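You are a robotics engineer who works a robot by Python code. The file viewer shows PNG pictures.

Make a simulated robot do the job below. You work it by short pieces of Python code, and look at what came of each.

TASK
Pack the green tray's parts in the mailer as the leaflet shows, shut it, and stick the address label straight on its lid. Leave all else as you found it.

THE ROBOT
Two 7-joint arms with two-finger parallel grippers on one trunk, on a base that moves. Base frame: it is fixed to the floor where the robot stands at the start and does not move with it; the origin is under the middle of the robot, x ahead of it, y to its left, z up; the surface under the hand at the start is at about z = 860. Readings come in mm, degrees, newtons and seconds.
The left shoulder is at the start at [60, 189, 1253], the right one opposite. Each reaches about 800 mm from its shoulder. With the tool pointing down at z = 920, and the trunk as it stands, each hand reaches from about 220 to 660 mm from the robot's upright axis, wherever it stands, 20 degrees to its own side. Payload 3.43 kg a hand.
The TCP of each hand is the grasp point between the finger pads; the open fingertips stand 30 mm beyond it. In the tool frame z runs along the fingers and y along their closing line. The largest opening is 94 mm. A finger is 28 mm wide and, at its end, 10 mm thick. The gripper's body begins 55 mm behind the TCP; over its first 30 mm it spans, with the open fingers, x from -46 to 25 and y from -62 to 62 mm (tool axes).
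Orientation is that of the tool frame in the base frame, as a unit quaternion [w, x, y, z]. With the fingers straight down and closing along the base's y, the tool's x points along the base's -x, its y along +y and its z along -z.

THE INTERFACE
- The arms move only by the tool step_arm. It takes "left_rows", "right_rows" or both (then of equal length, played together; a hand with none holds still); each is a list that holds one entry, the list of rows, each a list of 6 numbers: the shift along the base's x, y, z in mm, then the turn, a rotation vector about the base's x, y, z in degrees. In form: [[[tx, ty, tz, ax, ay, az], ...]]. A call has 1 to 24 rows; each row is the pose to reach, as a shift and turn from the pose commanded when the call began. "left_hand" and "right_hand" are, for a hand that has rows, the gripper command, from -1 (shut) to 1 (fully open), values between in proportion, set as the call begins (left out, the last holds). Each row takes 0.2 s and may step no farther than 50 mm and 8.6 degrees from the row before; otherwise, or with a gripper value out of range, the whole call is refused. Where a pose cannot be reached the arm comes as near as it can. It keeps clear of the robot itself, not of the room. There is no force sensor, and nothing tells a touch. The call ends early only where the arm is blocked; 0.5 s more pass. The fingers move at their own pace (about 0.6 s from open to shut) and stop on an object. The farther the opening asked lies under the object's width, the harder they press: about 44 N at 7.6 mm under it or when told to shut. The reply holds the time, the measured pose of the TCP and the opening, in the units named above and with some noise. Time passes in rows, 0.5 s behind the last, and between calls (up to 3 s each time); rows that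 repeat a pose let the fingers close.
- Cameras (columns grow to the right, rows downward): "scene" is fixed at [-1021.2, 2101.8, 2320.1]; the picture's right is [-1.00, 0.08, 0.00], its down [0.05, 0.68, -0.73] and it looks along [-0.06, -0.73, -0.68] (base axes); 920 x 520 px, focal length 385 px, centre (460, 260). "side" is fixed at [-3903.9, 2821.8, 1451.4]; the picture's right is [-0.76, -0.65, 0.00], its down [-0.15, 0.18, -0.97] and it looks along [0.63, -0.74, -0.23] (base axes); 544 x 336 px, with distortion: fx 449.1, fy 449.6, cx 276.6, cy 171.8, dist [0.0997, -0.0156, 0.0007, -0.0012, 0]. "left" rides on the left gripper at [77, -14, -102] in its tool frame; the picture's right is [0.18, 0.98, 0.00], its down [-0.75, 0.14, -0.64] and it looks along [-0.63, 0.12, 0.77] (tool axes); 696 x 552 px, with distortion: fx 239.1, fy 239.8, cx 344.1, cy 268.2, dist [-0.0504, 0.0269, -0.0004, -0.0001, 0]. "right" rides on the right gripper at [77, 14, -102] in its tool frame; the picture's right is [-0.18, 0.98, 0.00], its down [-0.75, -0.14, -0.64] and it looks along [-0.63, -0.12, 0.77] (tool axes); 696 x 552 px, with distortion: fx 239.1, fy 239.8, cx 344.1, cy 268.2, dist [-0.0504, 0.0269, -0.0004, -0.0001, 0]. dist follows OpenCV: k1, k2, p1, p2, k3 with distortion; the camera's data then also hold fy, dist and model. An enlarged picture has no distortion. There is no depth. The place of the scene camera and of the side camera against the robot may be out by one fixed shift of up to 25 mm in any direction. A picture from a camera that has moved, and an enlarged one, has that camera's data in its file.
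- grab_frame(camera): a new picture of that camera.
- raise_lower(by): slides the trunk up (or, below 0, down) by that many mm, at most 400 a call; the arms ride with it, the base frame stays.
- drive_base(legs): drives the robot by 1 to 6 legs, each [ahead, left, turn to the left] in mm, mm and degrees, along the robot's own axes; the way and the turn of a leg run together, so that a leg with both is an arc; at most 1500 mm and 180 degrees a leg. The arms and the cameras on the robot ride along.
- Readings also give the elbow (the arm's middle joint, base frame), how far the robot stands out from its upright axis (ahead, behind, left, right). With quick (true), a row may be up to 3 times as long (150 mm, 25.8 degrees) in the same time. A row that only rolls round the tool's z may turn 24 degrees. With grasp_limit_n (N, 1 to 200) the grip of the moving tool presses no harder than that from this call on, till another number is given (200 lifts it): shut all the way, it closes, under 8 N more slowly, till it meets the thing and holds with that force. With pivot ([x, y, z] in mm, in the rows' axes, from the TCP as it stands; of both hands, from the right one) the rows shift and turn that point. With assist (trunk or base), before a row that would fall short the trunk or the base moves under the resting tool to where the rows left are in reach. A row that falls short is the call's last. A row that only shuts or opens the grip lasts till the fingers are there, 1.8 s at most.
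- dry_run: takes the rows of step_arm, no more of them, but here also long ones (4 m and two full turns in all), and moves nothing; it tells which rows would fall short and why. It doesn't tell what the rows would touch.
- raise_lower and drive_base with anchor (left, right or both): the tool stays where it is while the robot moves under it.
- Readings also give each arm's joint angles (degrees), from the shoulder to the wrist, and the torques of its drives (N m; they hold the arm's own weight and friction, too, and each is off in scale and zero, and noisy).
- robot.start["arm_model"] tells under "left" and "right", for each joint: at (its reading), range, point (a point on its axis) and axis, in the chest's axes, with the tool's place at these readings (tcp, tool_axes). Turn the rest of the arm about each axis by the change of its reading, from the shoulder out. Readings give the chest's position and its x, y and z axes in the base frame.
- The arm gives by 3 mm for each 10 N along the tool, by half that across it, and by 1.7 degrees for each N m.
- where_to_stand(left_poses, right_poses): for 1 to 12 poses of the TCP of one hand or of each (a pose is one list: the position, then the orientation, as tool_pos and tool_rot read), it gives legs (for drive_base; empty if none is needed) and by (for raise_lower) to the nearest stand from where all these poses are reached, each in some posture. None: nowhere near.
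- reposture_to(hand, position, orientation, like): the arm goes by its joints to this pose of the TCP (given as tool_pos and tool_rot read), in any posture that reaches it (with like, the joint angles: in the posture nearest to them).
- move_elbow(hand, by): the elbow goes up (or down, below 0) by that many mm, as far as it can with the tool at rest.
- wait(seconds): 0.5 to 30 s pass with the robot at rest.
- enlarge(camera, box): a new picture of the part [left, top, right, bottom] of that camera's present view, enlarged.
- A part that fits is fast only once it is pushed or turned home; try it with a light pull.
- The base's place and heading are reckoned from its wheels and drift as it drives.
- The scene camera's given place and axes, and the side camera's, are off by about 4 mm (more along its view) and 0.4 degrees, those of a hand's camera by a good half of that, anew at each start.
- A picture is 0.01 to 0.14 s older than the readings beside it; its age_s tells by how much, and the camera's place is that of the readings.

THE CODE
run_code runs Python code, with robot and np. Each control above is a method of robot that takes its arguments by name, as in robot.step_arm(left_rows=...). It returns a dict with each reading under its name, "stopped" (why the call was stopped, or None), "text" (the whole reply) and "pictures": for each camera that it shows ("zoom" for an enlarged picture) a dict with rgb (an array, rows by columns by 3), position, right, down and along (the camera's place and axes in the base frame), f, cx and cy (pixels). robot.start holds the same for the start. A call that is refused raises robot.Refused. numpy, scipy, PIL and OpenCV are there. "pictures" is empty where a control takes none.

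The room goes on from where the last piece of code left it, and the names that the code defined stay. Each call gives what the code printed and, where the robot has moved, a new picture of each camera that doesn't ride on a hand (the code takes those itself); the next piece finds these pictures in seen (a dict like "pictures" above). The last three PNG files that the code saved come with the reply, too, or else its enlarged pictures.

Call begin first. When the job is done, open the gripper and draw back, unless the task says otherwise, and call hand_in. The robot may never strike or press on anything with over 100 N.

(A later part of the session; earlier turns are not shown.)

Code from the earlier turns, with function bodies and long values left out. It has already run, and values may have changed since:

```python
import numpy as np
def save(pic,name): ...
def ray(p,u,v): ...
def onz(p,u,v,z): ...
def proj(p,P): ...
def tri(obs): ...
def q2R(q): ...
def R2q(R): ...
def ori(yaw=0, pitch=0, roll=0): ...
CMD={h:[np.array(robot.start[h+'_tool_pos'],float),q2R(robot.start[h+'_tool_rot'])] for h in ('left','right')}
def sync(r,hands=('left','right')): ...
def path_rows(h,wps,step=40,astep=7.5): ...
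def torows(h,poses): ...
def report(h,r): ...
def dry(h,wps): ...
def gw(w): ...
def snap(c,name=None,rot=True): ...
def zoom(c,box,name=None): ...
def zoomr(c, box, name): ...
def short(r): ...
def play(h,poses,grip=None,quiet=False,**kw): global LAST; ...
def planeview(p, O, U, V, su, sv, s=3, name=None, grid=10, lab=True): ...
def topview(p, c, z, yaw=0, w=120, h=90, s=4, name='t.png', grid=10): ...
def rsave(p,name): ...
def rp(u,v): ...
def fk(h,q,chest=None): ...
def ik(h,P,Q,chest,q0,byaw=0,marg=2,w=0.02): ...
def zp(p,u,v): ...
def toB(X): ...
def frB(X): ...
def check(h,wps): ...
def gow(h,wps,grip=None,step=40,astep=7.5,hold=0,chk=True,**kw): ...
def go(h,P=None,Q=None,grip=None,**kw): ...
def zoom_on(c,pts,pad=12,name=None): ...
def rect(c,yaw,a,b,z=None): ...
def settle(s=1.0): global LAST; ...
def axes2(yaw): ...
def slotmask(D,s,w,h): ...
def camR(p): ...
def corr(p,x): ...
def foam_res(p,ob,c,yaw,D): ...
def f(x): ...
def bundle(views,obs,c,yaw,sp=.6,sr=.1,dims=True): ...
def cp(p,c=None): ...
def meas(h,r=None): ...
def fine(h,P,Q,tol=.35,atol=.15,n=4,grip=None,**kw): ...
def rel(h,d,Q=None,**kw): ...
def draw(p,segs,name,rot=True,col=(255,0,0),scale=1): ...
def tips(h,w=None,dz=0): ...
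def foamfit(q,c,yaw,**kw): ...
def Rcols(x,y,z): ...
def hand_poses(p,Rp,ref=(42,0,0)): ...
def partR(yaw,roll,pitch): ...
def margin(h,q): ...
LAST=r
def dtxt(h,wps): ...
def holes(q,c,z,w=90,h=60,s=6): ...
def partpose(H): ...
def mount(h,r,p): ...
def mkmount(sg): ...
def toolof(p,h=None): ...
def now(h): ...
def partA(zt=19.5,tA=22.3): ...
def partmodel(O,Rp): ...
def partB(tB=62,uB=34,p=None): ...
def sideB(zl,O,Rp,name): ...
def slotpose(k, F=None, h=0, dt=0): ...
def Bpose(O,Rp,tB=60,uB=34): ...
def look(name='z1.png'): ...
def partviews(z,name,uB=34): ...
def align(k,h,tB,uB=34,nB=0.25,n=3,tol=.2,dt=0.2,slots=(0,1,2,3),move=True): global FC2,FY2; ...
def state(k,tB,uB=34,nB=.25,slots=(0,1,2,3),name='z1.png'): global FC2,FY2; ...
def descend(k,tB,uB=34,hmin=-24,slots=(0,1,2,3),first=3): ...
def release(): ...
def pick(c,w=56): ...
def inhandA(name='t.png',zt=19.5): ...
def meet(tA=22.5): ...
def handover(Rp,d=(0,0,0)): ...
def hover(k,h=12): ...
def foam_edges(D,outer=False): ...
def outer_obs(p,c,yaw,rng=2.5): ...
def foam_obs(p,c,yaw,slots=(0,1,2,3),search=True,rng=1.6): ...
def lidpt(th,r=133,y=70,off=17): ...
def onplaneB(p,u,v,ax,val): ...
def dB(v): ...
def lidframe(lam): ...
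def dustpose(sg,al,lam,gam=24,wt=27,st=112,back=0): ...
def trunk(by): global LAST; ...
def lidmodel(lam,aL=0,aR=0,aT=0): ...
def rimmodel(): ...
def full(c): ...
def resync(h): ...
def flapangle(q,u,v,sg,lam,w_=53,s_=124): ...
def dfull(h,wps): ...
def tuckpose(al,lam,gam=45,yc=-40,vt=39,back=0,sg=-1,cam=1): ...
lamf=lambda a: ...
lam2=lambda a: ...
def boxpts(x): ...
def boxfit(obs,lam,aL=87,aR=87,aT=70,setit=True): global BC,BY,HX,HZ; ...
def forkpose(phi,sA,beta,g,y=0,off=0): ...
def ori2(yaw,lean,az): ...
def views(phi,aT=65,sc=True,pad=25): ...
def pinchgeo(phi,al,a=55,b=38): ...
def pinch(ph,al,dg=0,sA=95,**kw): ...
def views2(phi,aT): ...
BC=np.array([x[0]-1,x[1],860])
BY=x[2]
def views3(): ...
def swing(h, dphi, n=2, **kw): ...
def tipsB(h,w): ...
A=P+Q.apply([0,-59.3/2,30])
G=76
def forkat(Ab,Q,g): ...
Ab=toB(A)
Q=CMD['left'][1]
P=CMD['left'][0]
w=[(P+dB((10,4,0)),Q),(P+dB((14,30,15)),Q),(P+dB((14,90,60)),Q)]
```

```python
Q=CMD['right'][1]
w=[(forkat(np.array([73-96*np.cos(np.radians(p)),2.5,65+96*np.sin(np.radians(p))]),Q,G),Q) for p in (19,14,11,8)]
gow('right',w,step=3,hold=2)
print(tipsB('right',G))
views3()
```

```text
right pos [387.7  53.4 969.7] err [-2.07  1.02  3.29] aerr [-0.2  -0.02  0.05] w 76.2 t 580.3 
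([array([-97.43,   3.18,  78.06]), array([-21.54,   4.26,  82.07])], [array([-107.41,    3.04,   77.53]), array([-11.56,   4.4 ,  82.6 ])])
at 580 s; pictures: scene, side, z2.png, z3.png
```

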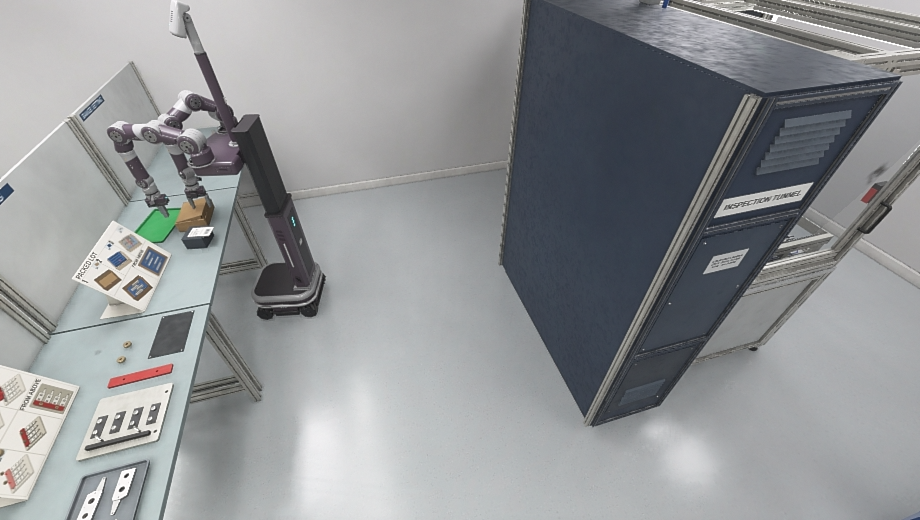

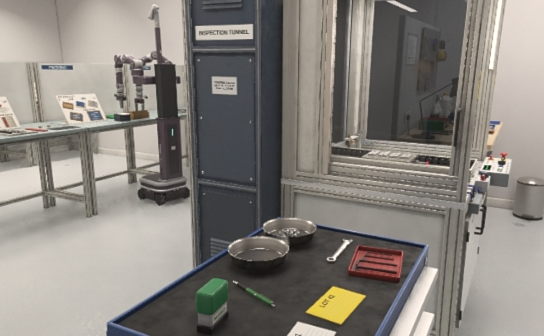

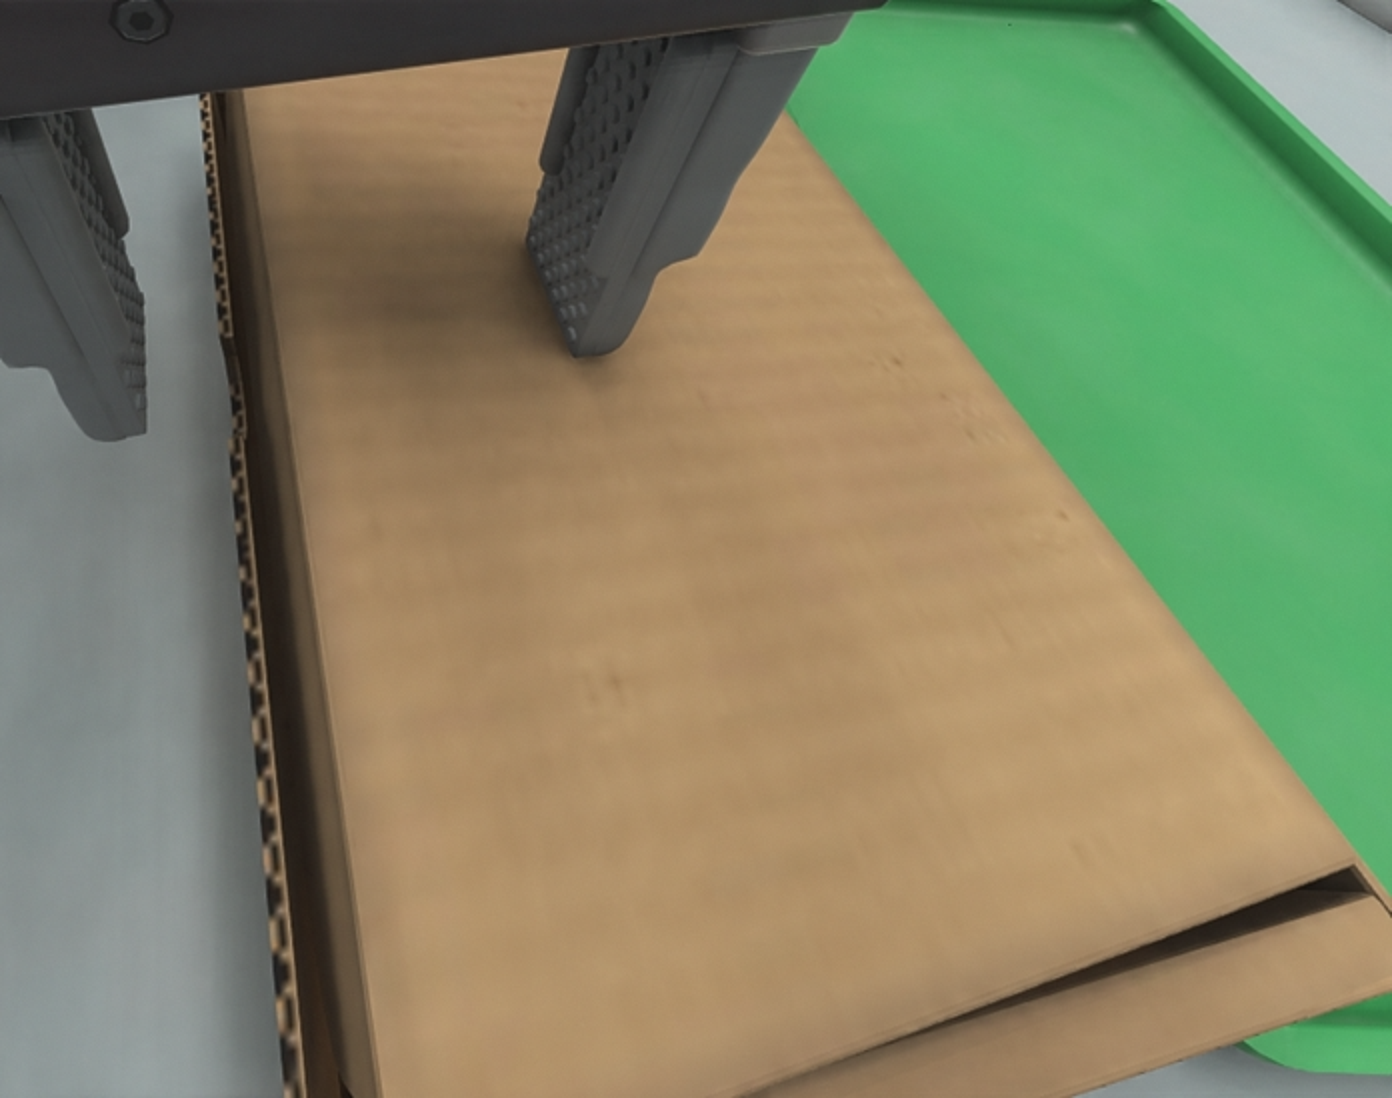

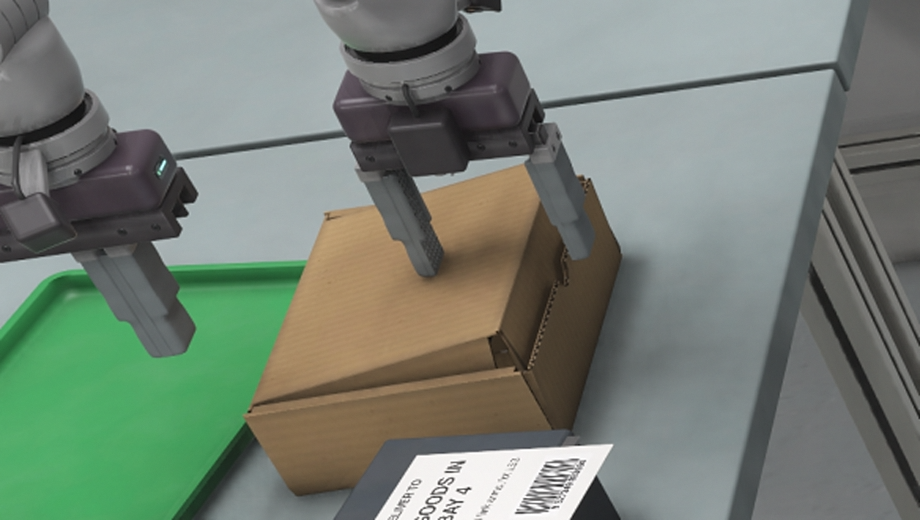

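```python
def lidpt(s,p,dz=0): return np.array([73-s*np.cos(np.radians(p)),2.5,65+dz+s*np.sin(np.radians(p))])
gow('right',[(forkat(lidpt(96,15),Q,G),Q),(forkat(lidpt(130,14.5),Q,G),Q)],step=8,hold=1)
zoom('scene',[170,180,225,235],'z1.png')
gow('right',[(forkat(lidpt(130,p),Q,G),Q) for p in (10,7,4)],step=3,hold=2)
print(tipsB('right',G))
views3()
```

```text
right pos [358.7  47.8 987.4] err [-0.96  1.87  1.8 ] aerr [-0.2  -0.02  0.05] w 76.3 t 582.2 
right pos [356.3  47.9 964.7] err [0.38 2.78 2.58] aerr [-0.2  -0.02  0.05] w 76.3 t 585.3 
([array([-134.8 ,    3.03,   72.88]), array([-58.9 ,   3.94,  76.7 ])], [array([-144.78,    2.92,   72.38]), array([-48.91,   4.06,  77.2 ])])
at 585 s; pictures: scene, side, z1.png, z2.png, z3.png
```

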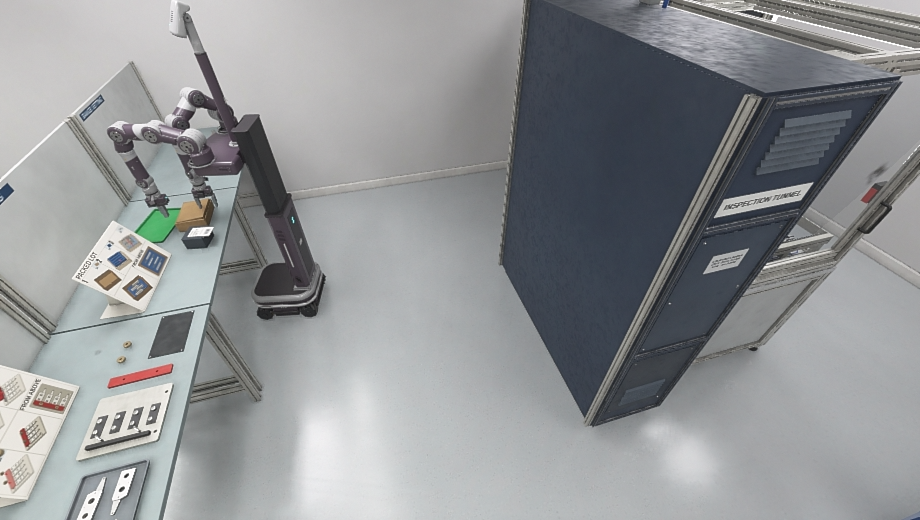

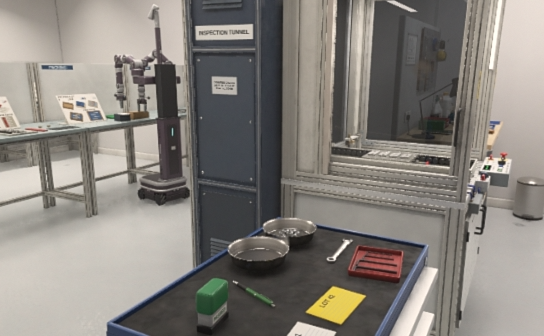

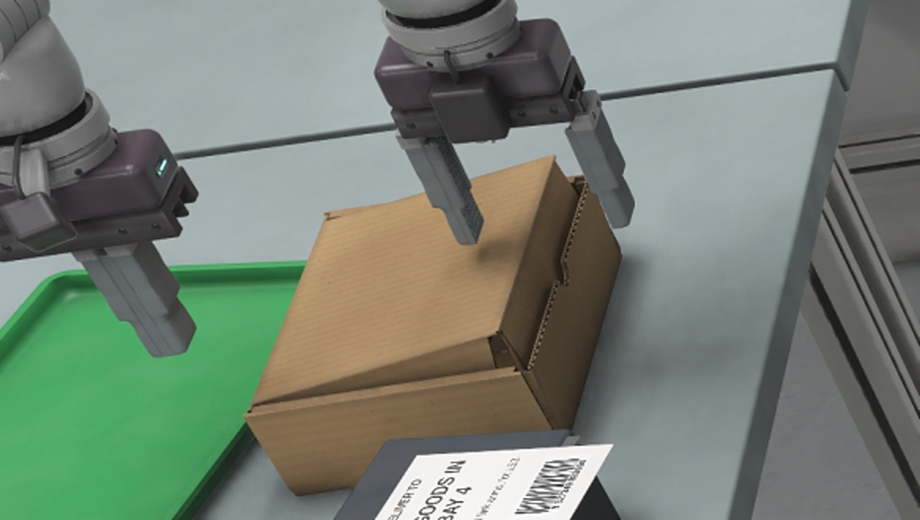

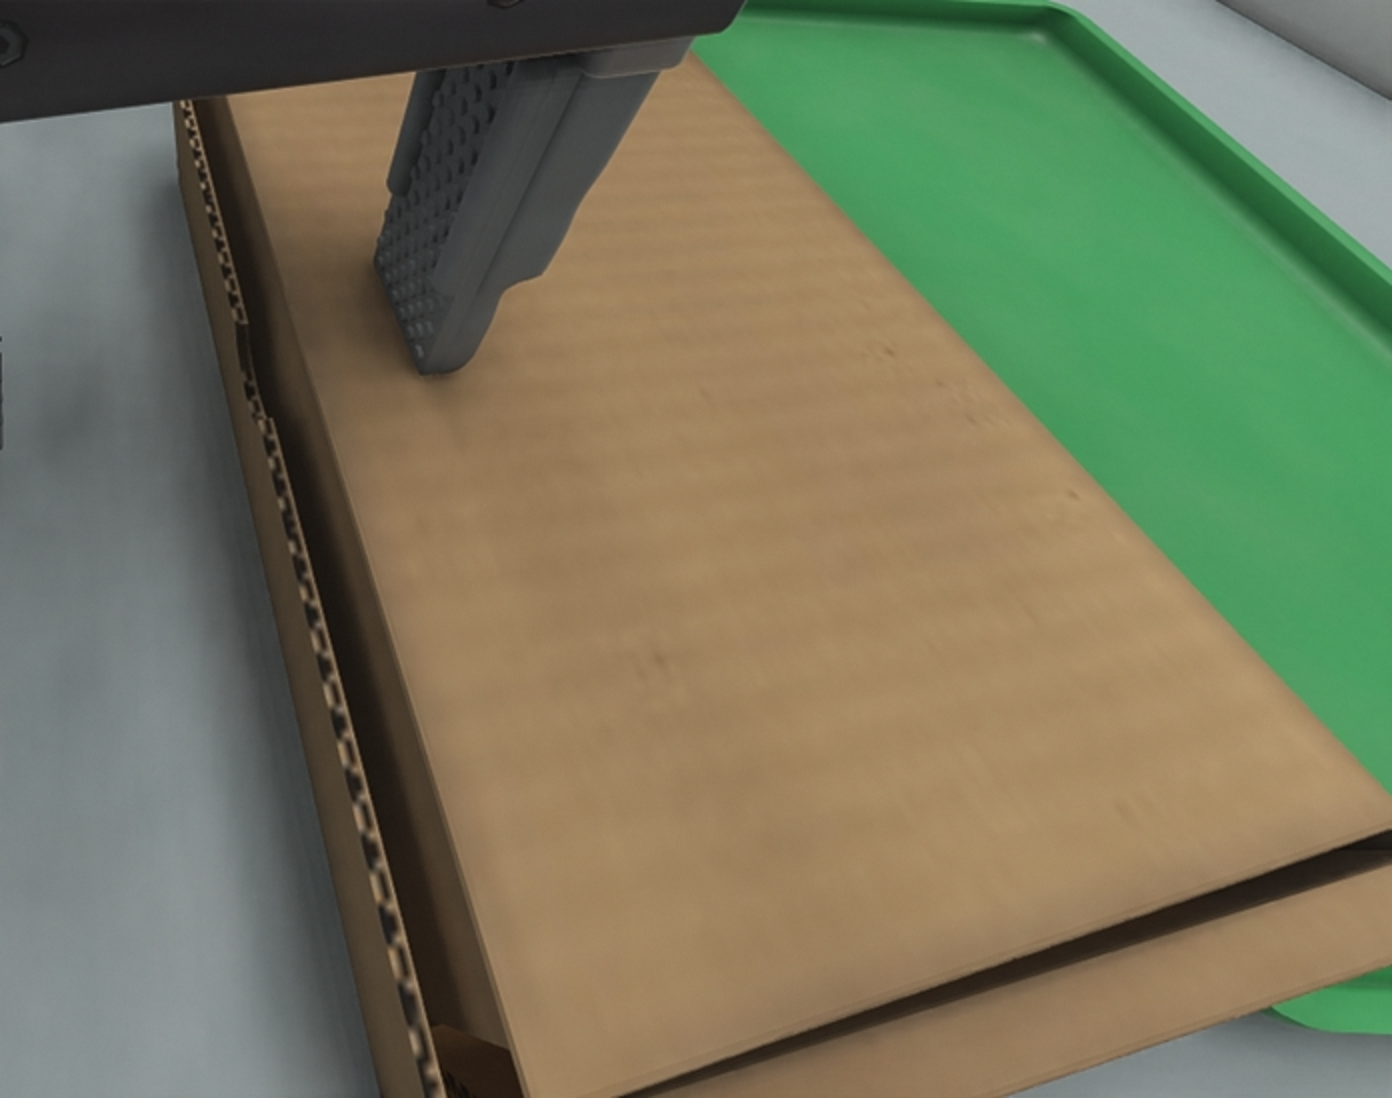

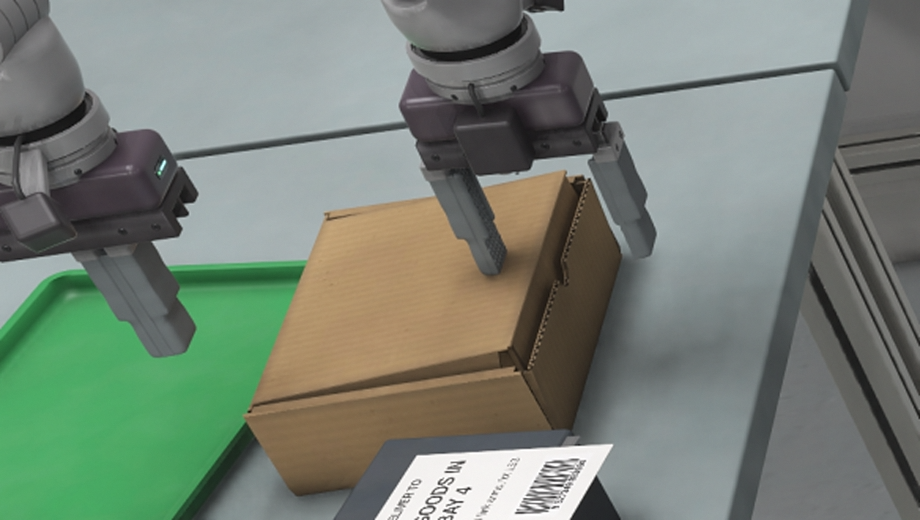

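```python
for p in (2,0.5,-0.8):
    gow('right',[(forkat(lidpt(130,p),Q,G),Q)],step=2,hold=2)
    print(tipsB('right',G)[0][1], lidpt(130,p), LAST['right_joint torques'])
views3()
```

```text
right pos [353.8  47.2 959.1] err [-1.89  2.13  1.51] aerr [-0.2  -0.02  0.05] w 76.3 t 586.4 
[-57.92   3.83  72.82] [-56.92   2.5   69.54] [-0.76, -10.37, -5.16, -1.08, 0.05, 0.09, -0.05]
right pos [352.2  47.  955.7] err [-3.41  1.94  1.52] aerr [-0.2  -0.02  0.05] w 76.3 t 587.3 
[-58.34   4.88  68.71] [-57.     2.5   66.13] [-0.59, -10.4, -5.8, -0.38, 0.05, 0.07, -0.02]
right pos [354.5  46.1 954.5] err [-1.12  1.04  3.27] aerr [-0.2  -0.02  0.05] w 76.3 t 588.2 
[-58.64   2.89  66.8 ] [-56.99   2.5   63.18] [-1.23, -10.3, -5.29, -0.64, 0.12, 0.03, 0.0]
at 588 s; pictures: scene, side, z2.png, z3.png
```

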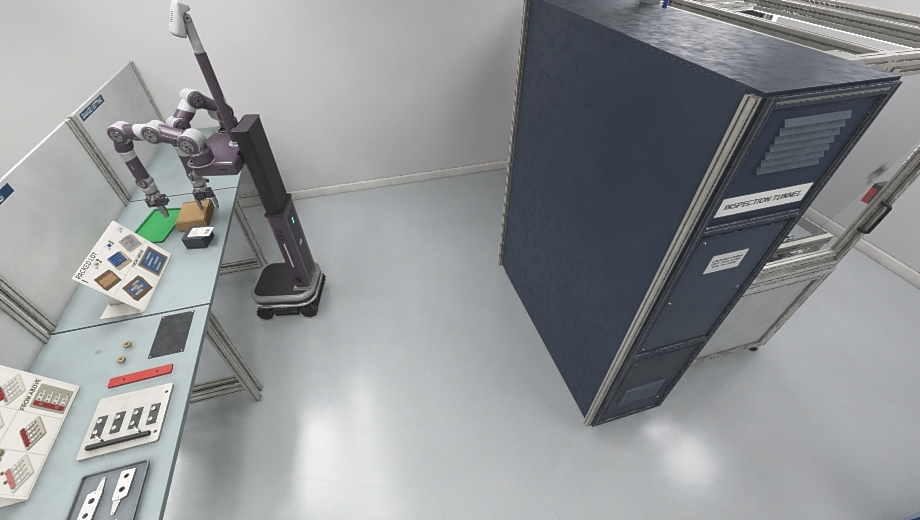

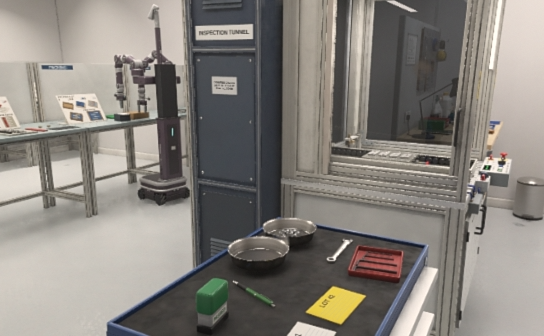

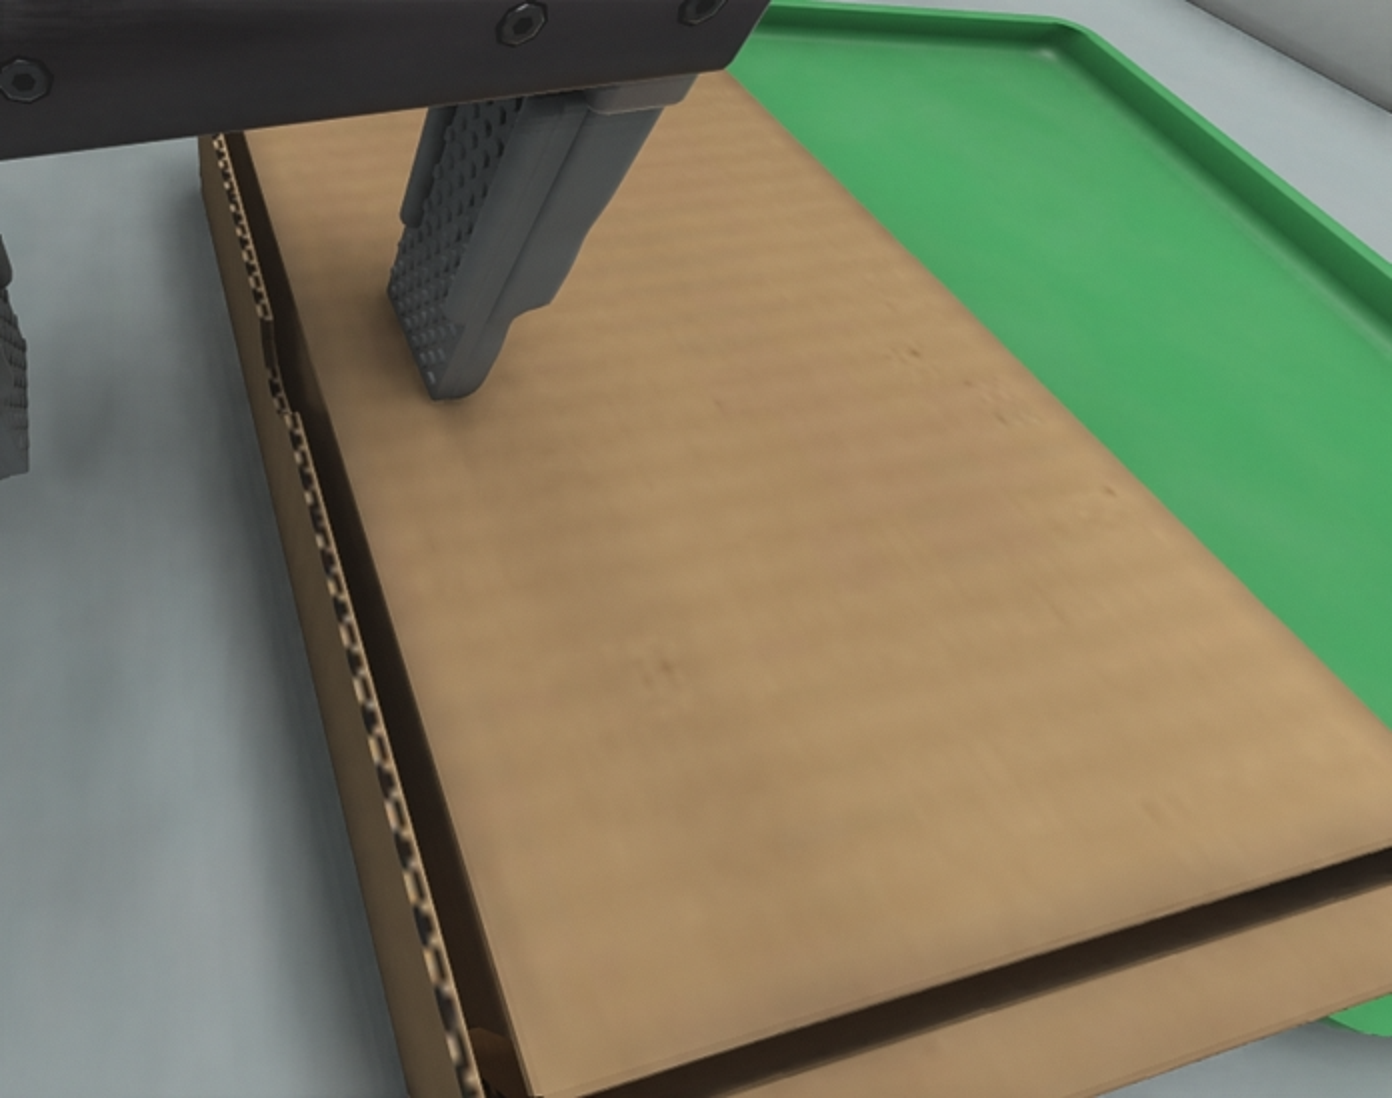

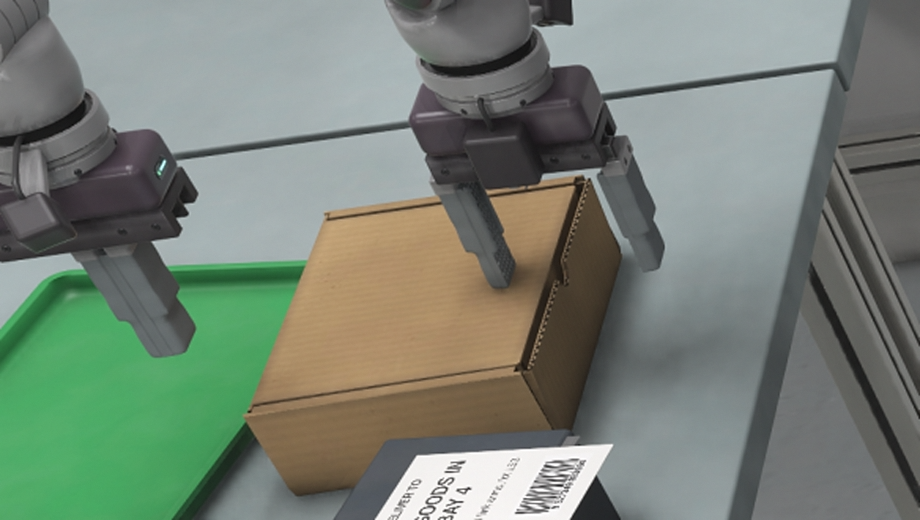

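```python
for p in (-1.7,-2.6):
    gow('right',[(forkat(lidpt(130,p),Q,G),Q)],step=2,hold=2)
    print(tipsB('right',G)[0][1], lidpt(130,p), LAST['right_joint torques'])
views3()
```

```text
right pos [355.1  46.8 951. ] err [-0.56  1.73  1.81] aerr [-0.2  -0.02  0.05] w 76.3 t 589.1 
[-57.68   3.67  64.19] [-56.94   2.5   61.14] [-0.53, -10.39, -4.71, -0.72, 0.04, 0.0, -0.04]
right pos [354.3  47.  949.6] err [-1.44  1.91  2.45] aerr [-0.2  -0.02  0.05] w 76.3 t 590.0 
[-57.85   2.95  61.9 ] [-56.87   2.5   59.1 ] [-0.51, -10.72, -4.79, -0.73, 0.09, 0.0, -0.04]
at 590 s; pictures: scene, side, z2.png, z3.png
```

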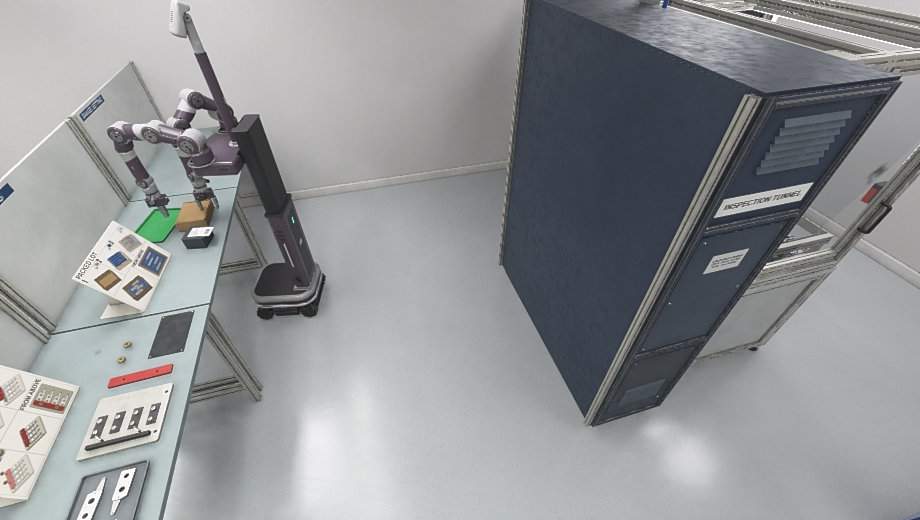

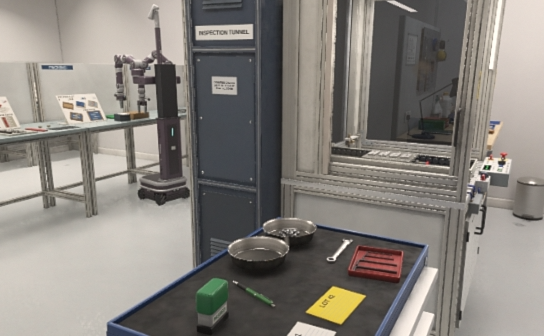

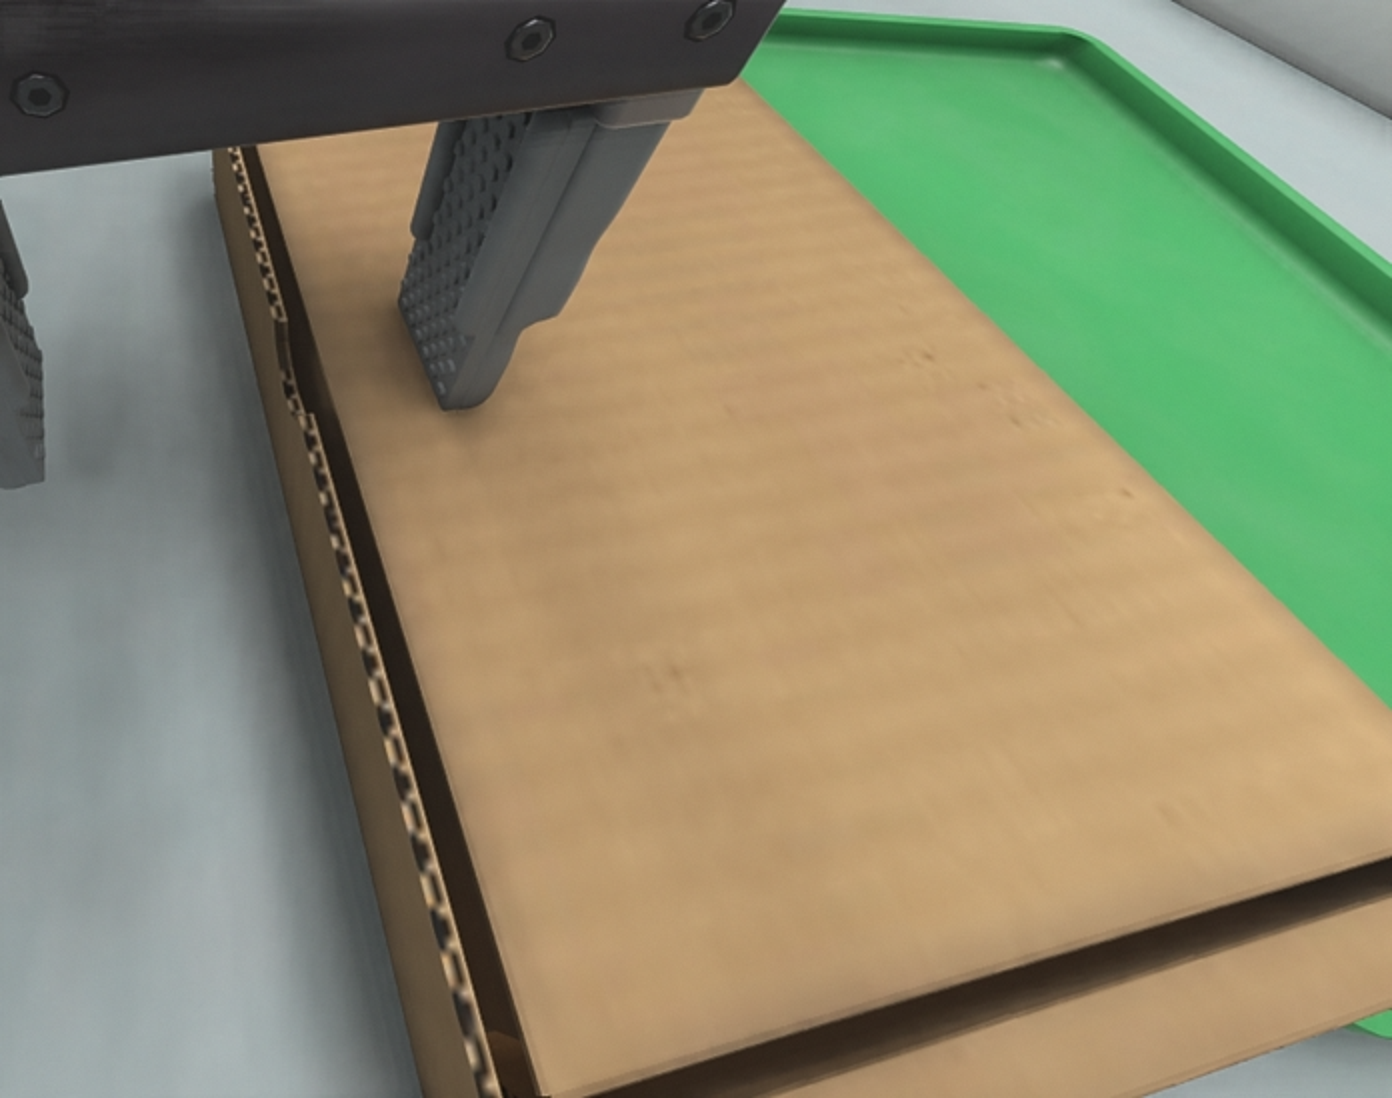

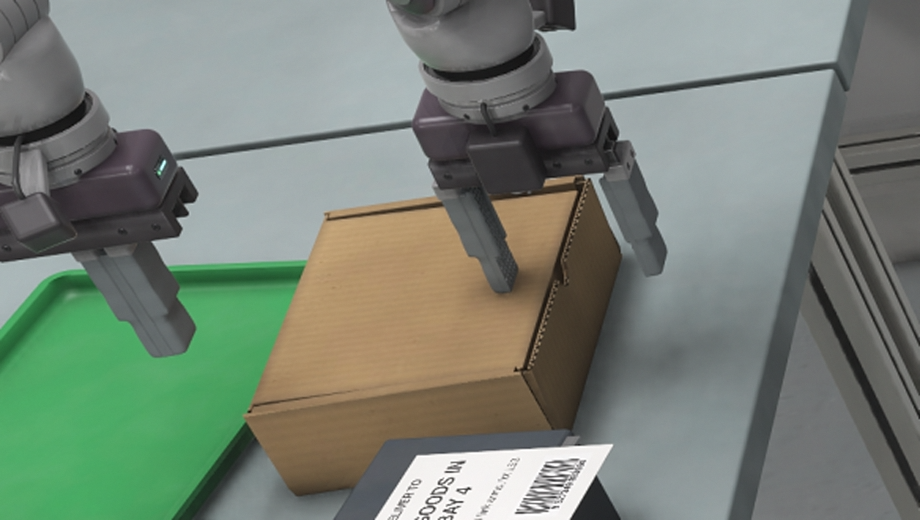

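```python
gow('right',[(forkat(lidpt(130,2),Q,G),Q),(forkat(lidpt(120,14),Q,G),Q)],step=5,hold=2)
settle(3)
views3(); zoom('side',[118,95,158,125],'z1.png')
```

```text
right pos [367.2  49.4 985.5] err [-1.67  1.5   3.42] aerr [-0.13  0.07  0.05] w 76.3 t 592.3
at 595 s; pictures: scene, side, z2.png, z3.png, z1.png
```

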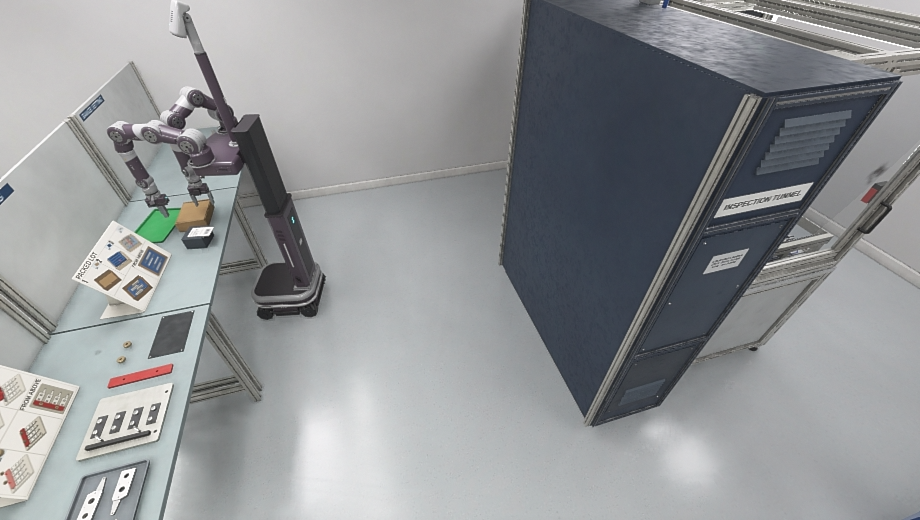

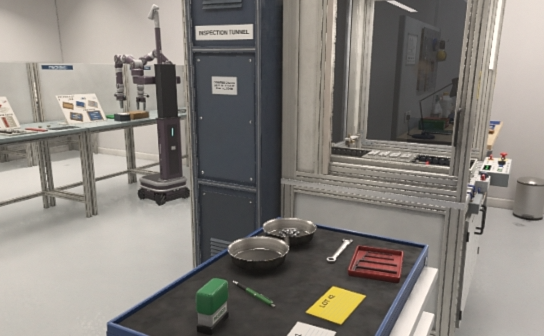

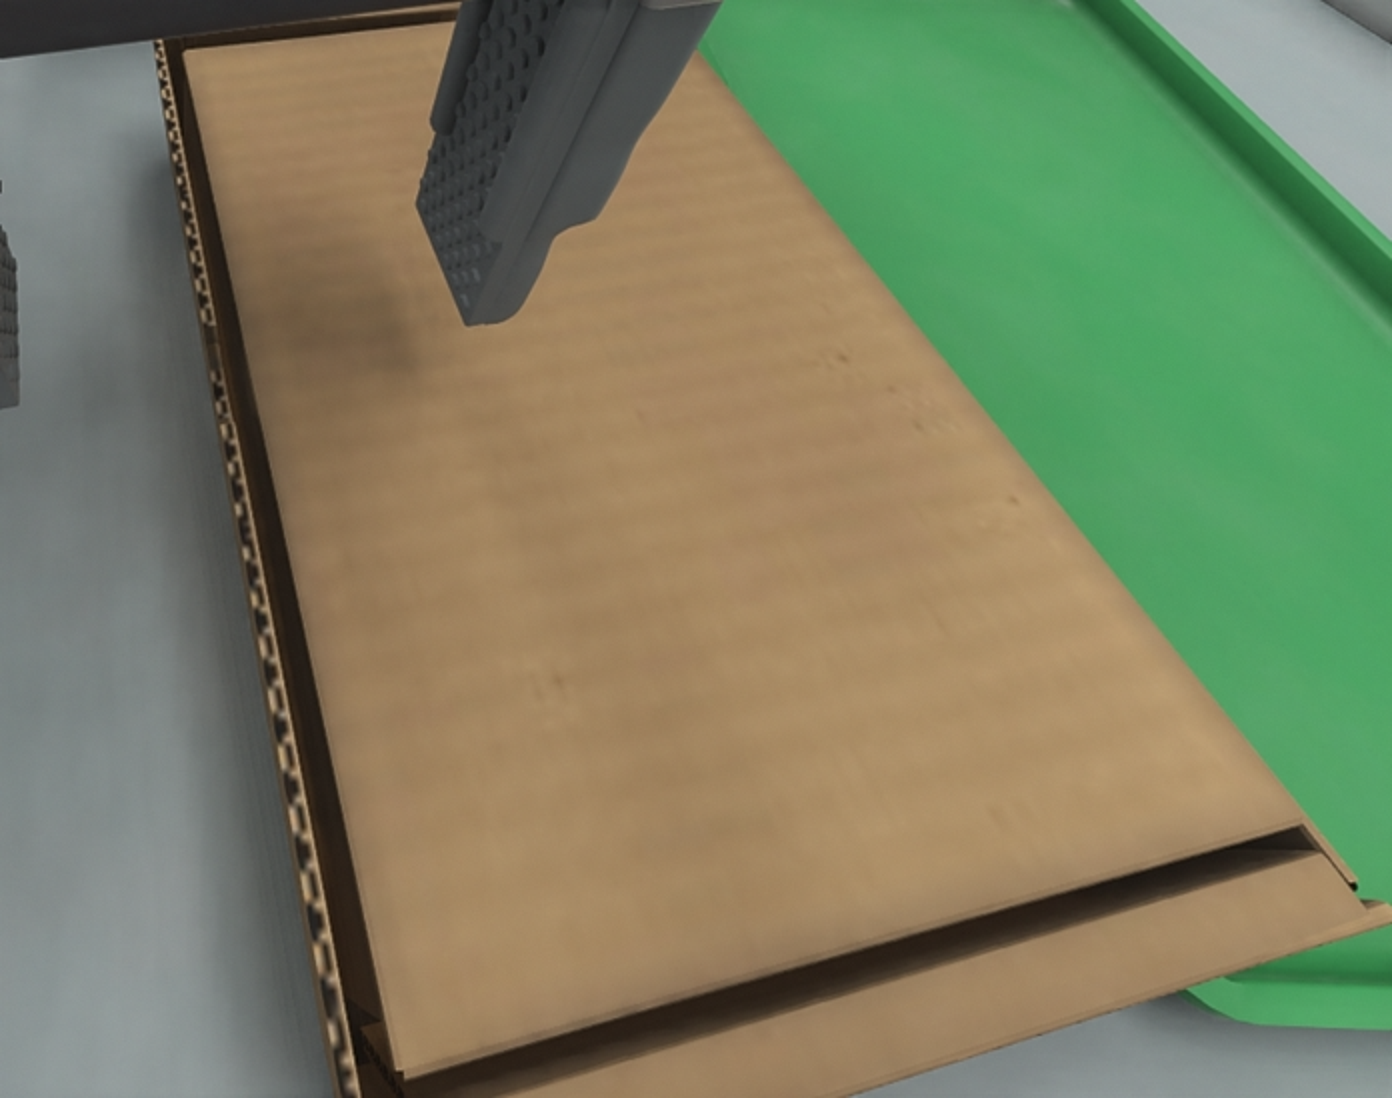

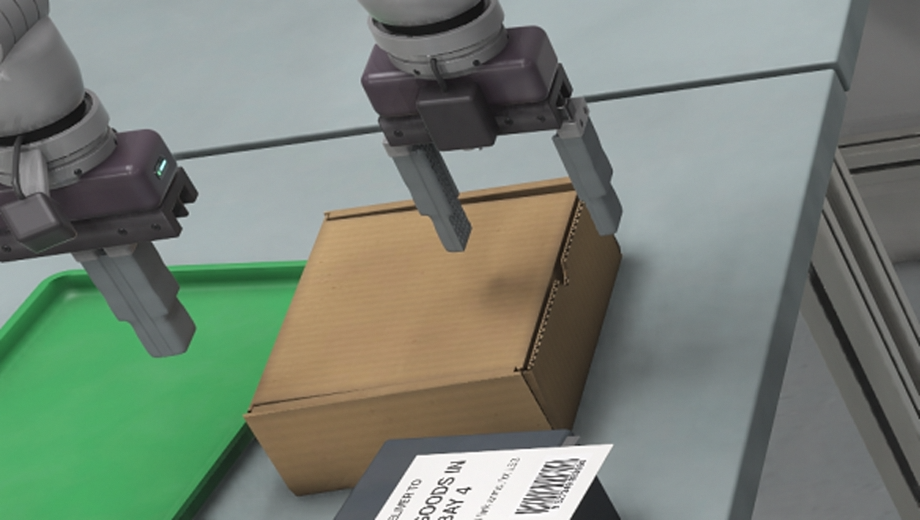

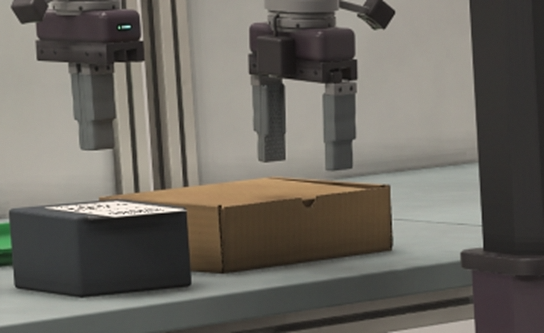

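```python
zoom('scene',[65,215,180,320],'z1.png'); zoom('scene',[178,220,222,252],'z2.png')
```

```text
at 595 s; pictures: z1.png, z2.png
```

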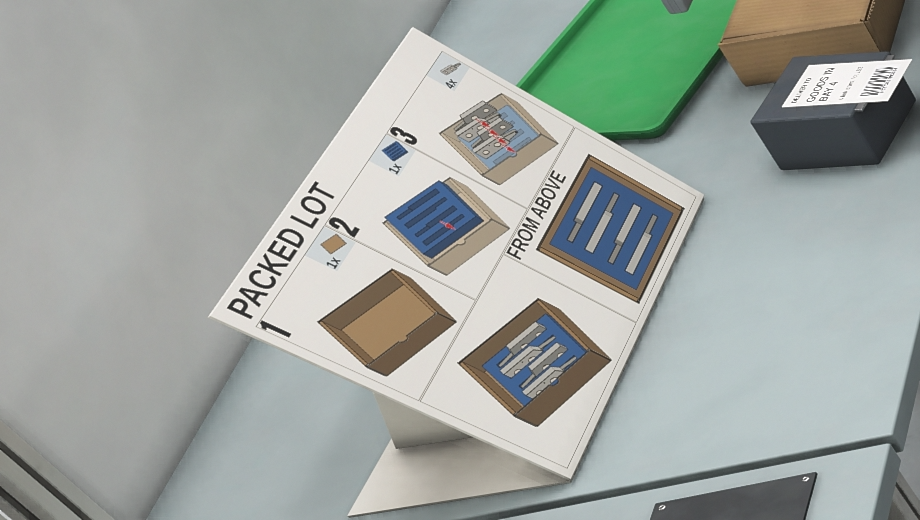

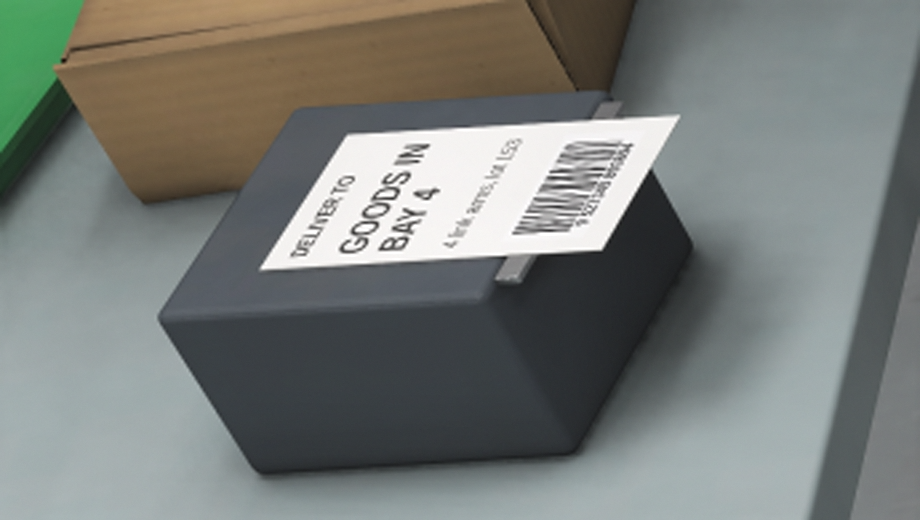

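```python
resync('right')
gow('right',[(CMD['right'][0]+np.array([15,-30,25]),CMD['right'][1]),(np.array([470,-170,1030.]),ori(BY+90))],step=30,hold=1)
settle(0.7)
p=full('right'); c=cp(p)
topview(c,BC[:2],925,yaw=BY,w=150,h=130,s=4,name='t.png')
rsave(p,'z1.png')
print(LAST['left_elbow'],LAST['right_elbow'])
```

```text
right pos [ 467.5 -169.3 1029.7] err [-2.5  0.7 -0.3] aerr [0.14 0.18 0.08] w 76.3 t 598.4 
[489.9, 178.2, 1476.3] [431.0, -170.7, 1505.8]
at 599 s; pictures: scene, side, t.png, z1.png
```

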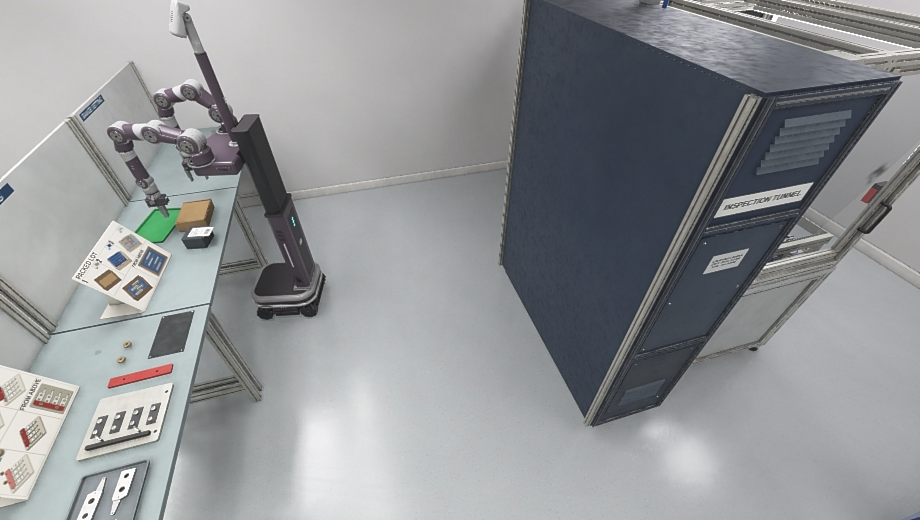

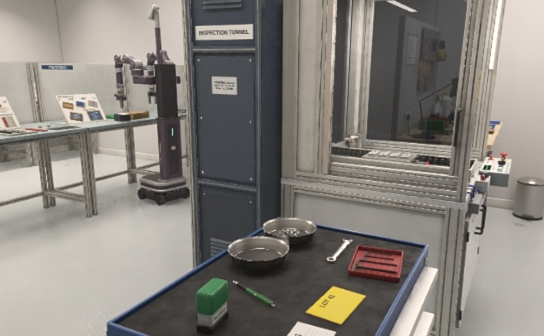

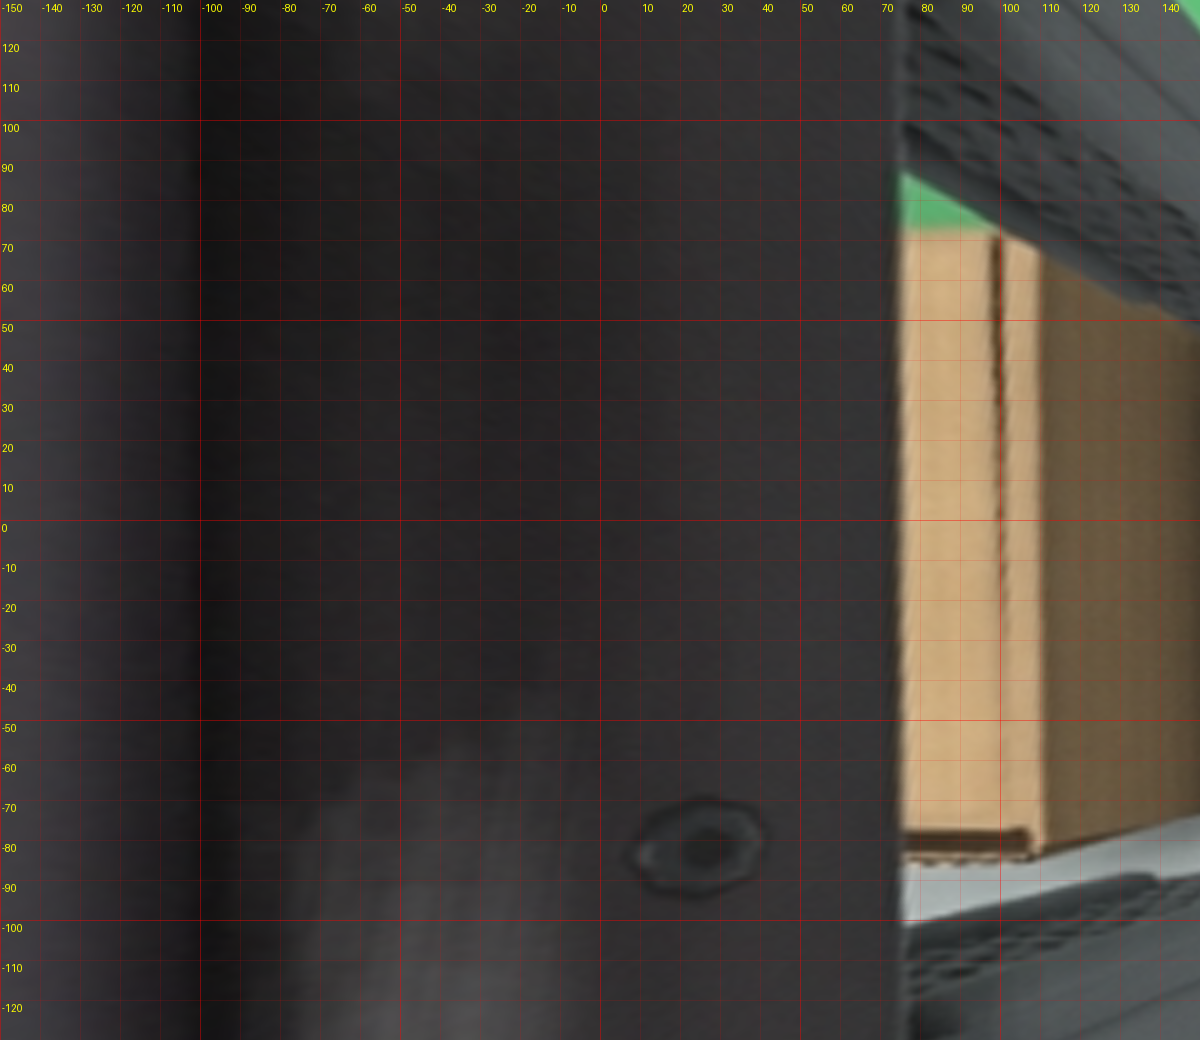

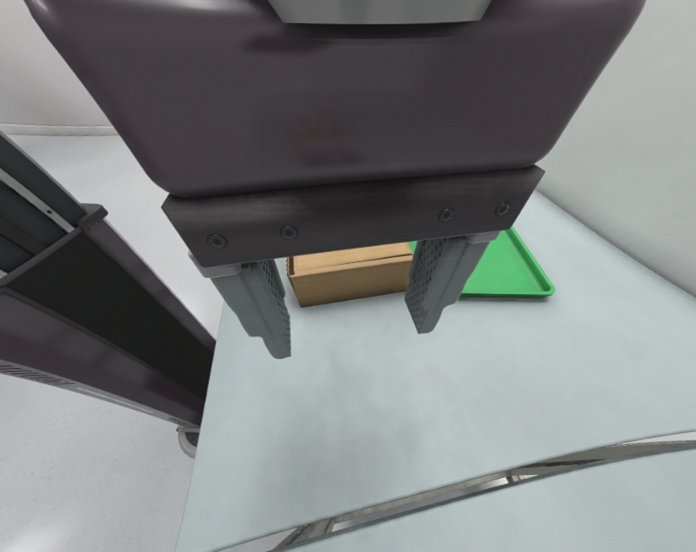

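```python
Qs=ori(BY-90)
gow('left',[(frB((108,40,130)),Qs),(frB((104,2,110)),Qs),(frB((102,2,68)),Qs)],step=25,hold=1)
zoom('scene',[170,180,225,235],'z1.png')
gow('left',[(frB((52,2,68)),Qs)],step=4,hold=1)
zoom('scene',[170,180,225,235],'z2.png')
gow('left',[(frB((64,2,68)),Qs),(frB((64,2,130)),Qs)],step=15,hold=1)
zoom('scene',[150,180,230,250],'z3.png')
```

```text
left pos [547.2  88.5 932.9] err [-2.42  1.69  4.9 ] aerr [-0.11  0.23 -0.17] w 0.0 t 601.6 
left pos [499.4  76.9 932.5] err [-1.33  0.57  4.5 ] aerr [ 0.13  0.34 -0.17] w 0.0 t 604.7 
left pos [512.3  79.7 996.8] err [-0.17  0.86  6.8 ] aerr [ 0.05  0.25 -0.17] w 0.0 t 606.5
at 606 s; pictures: scene, side, z1.png, z2.png, z3.png
```

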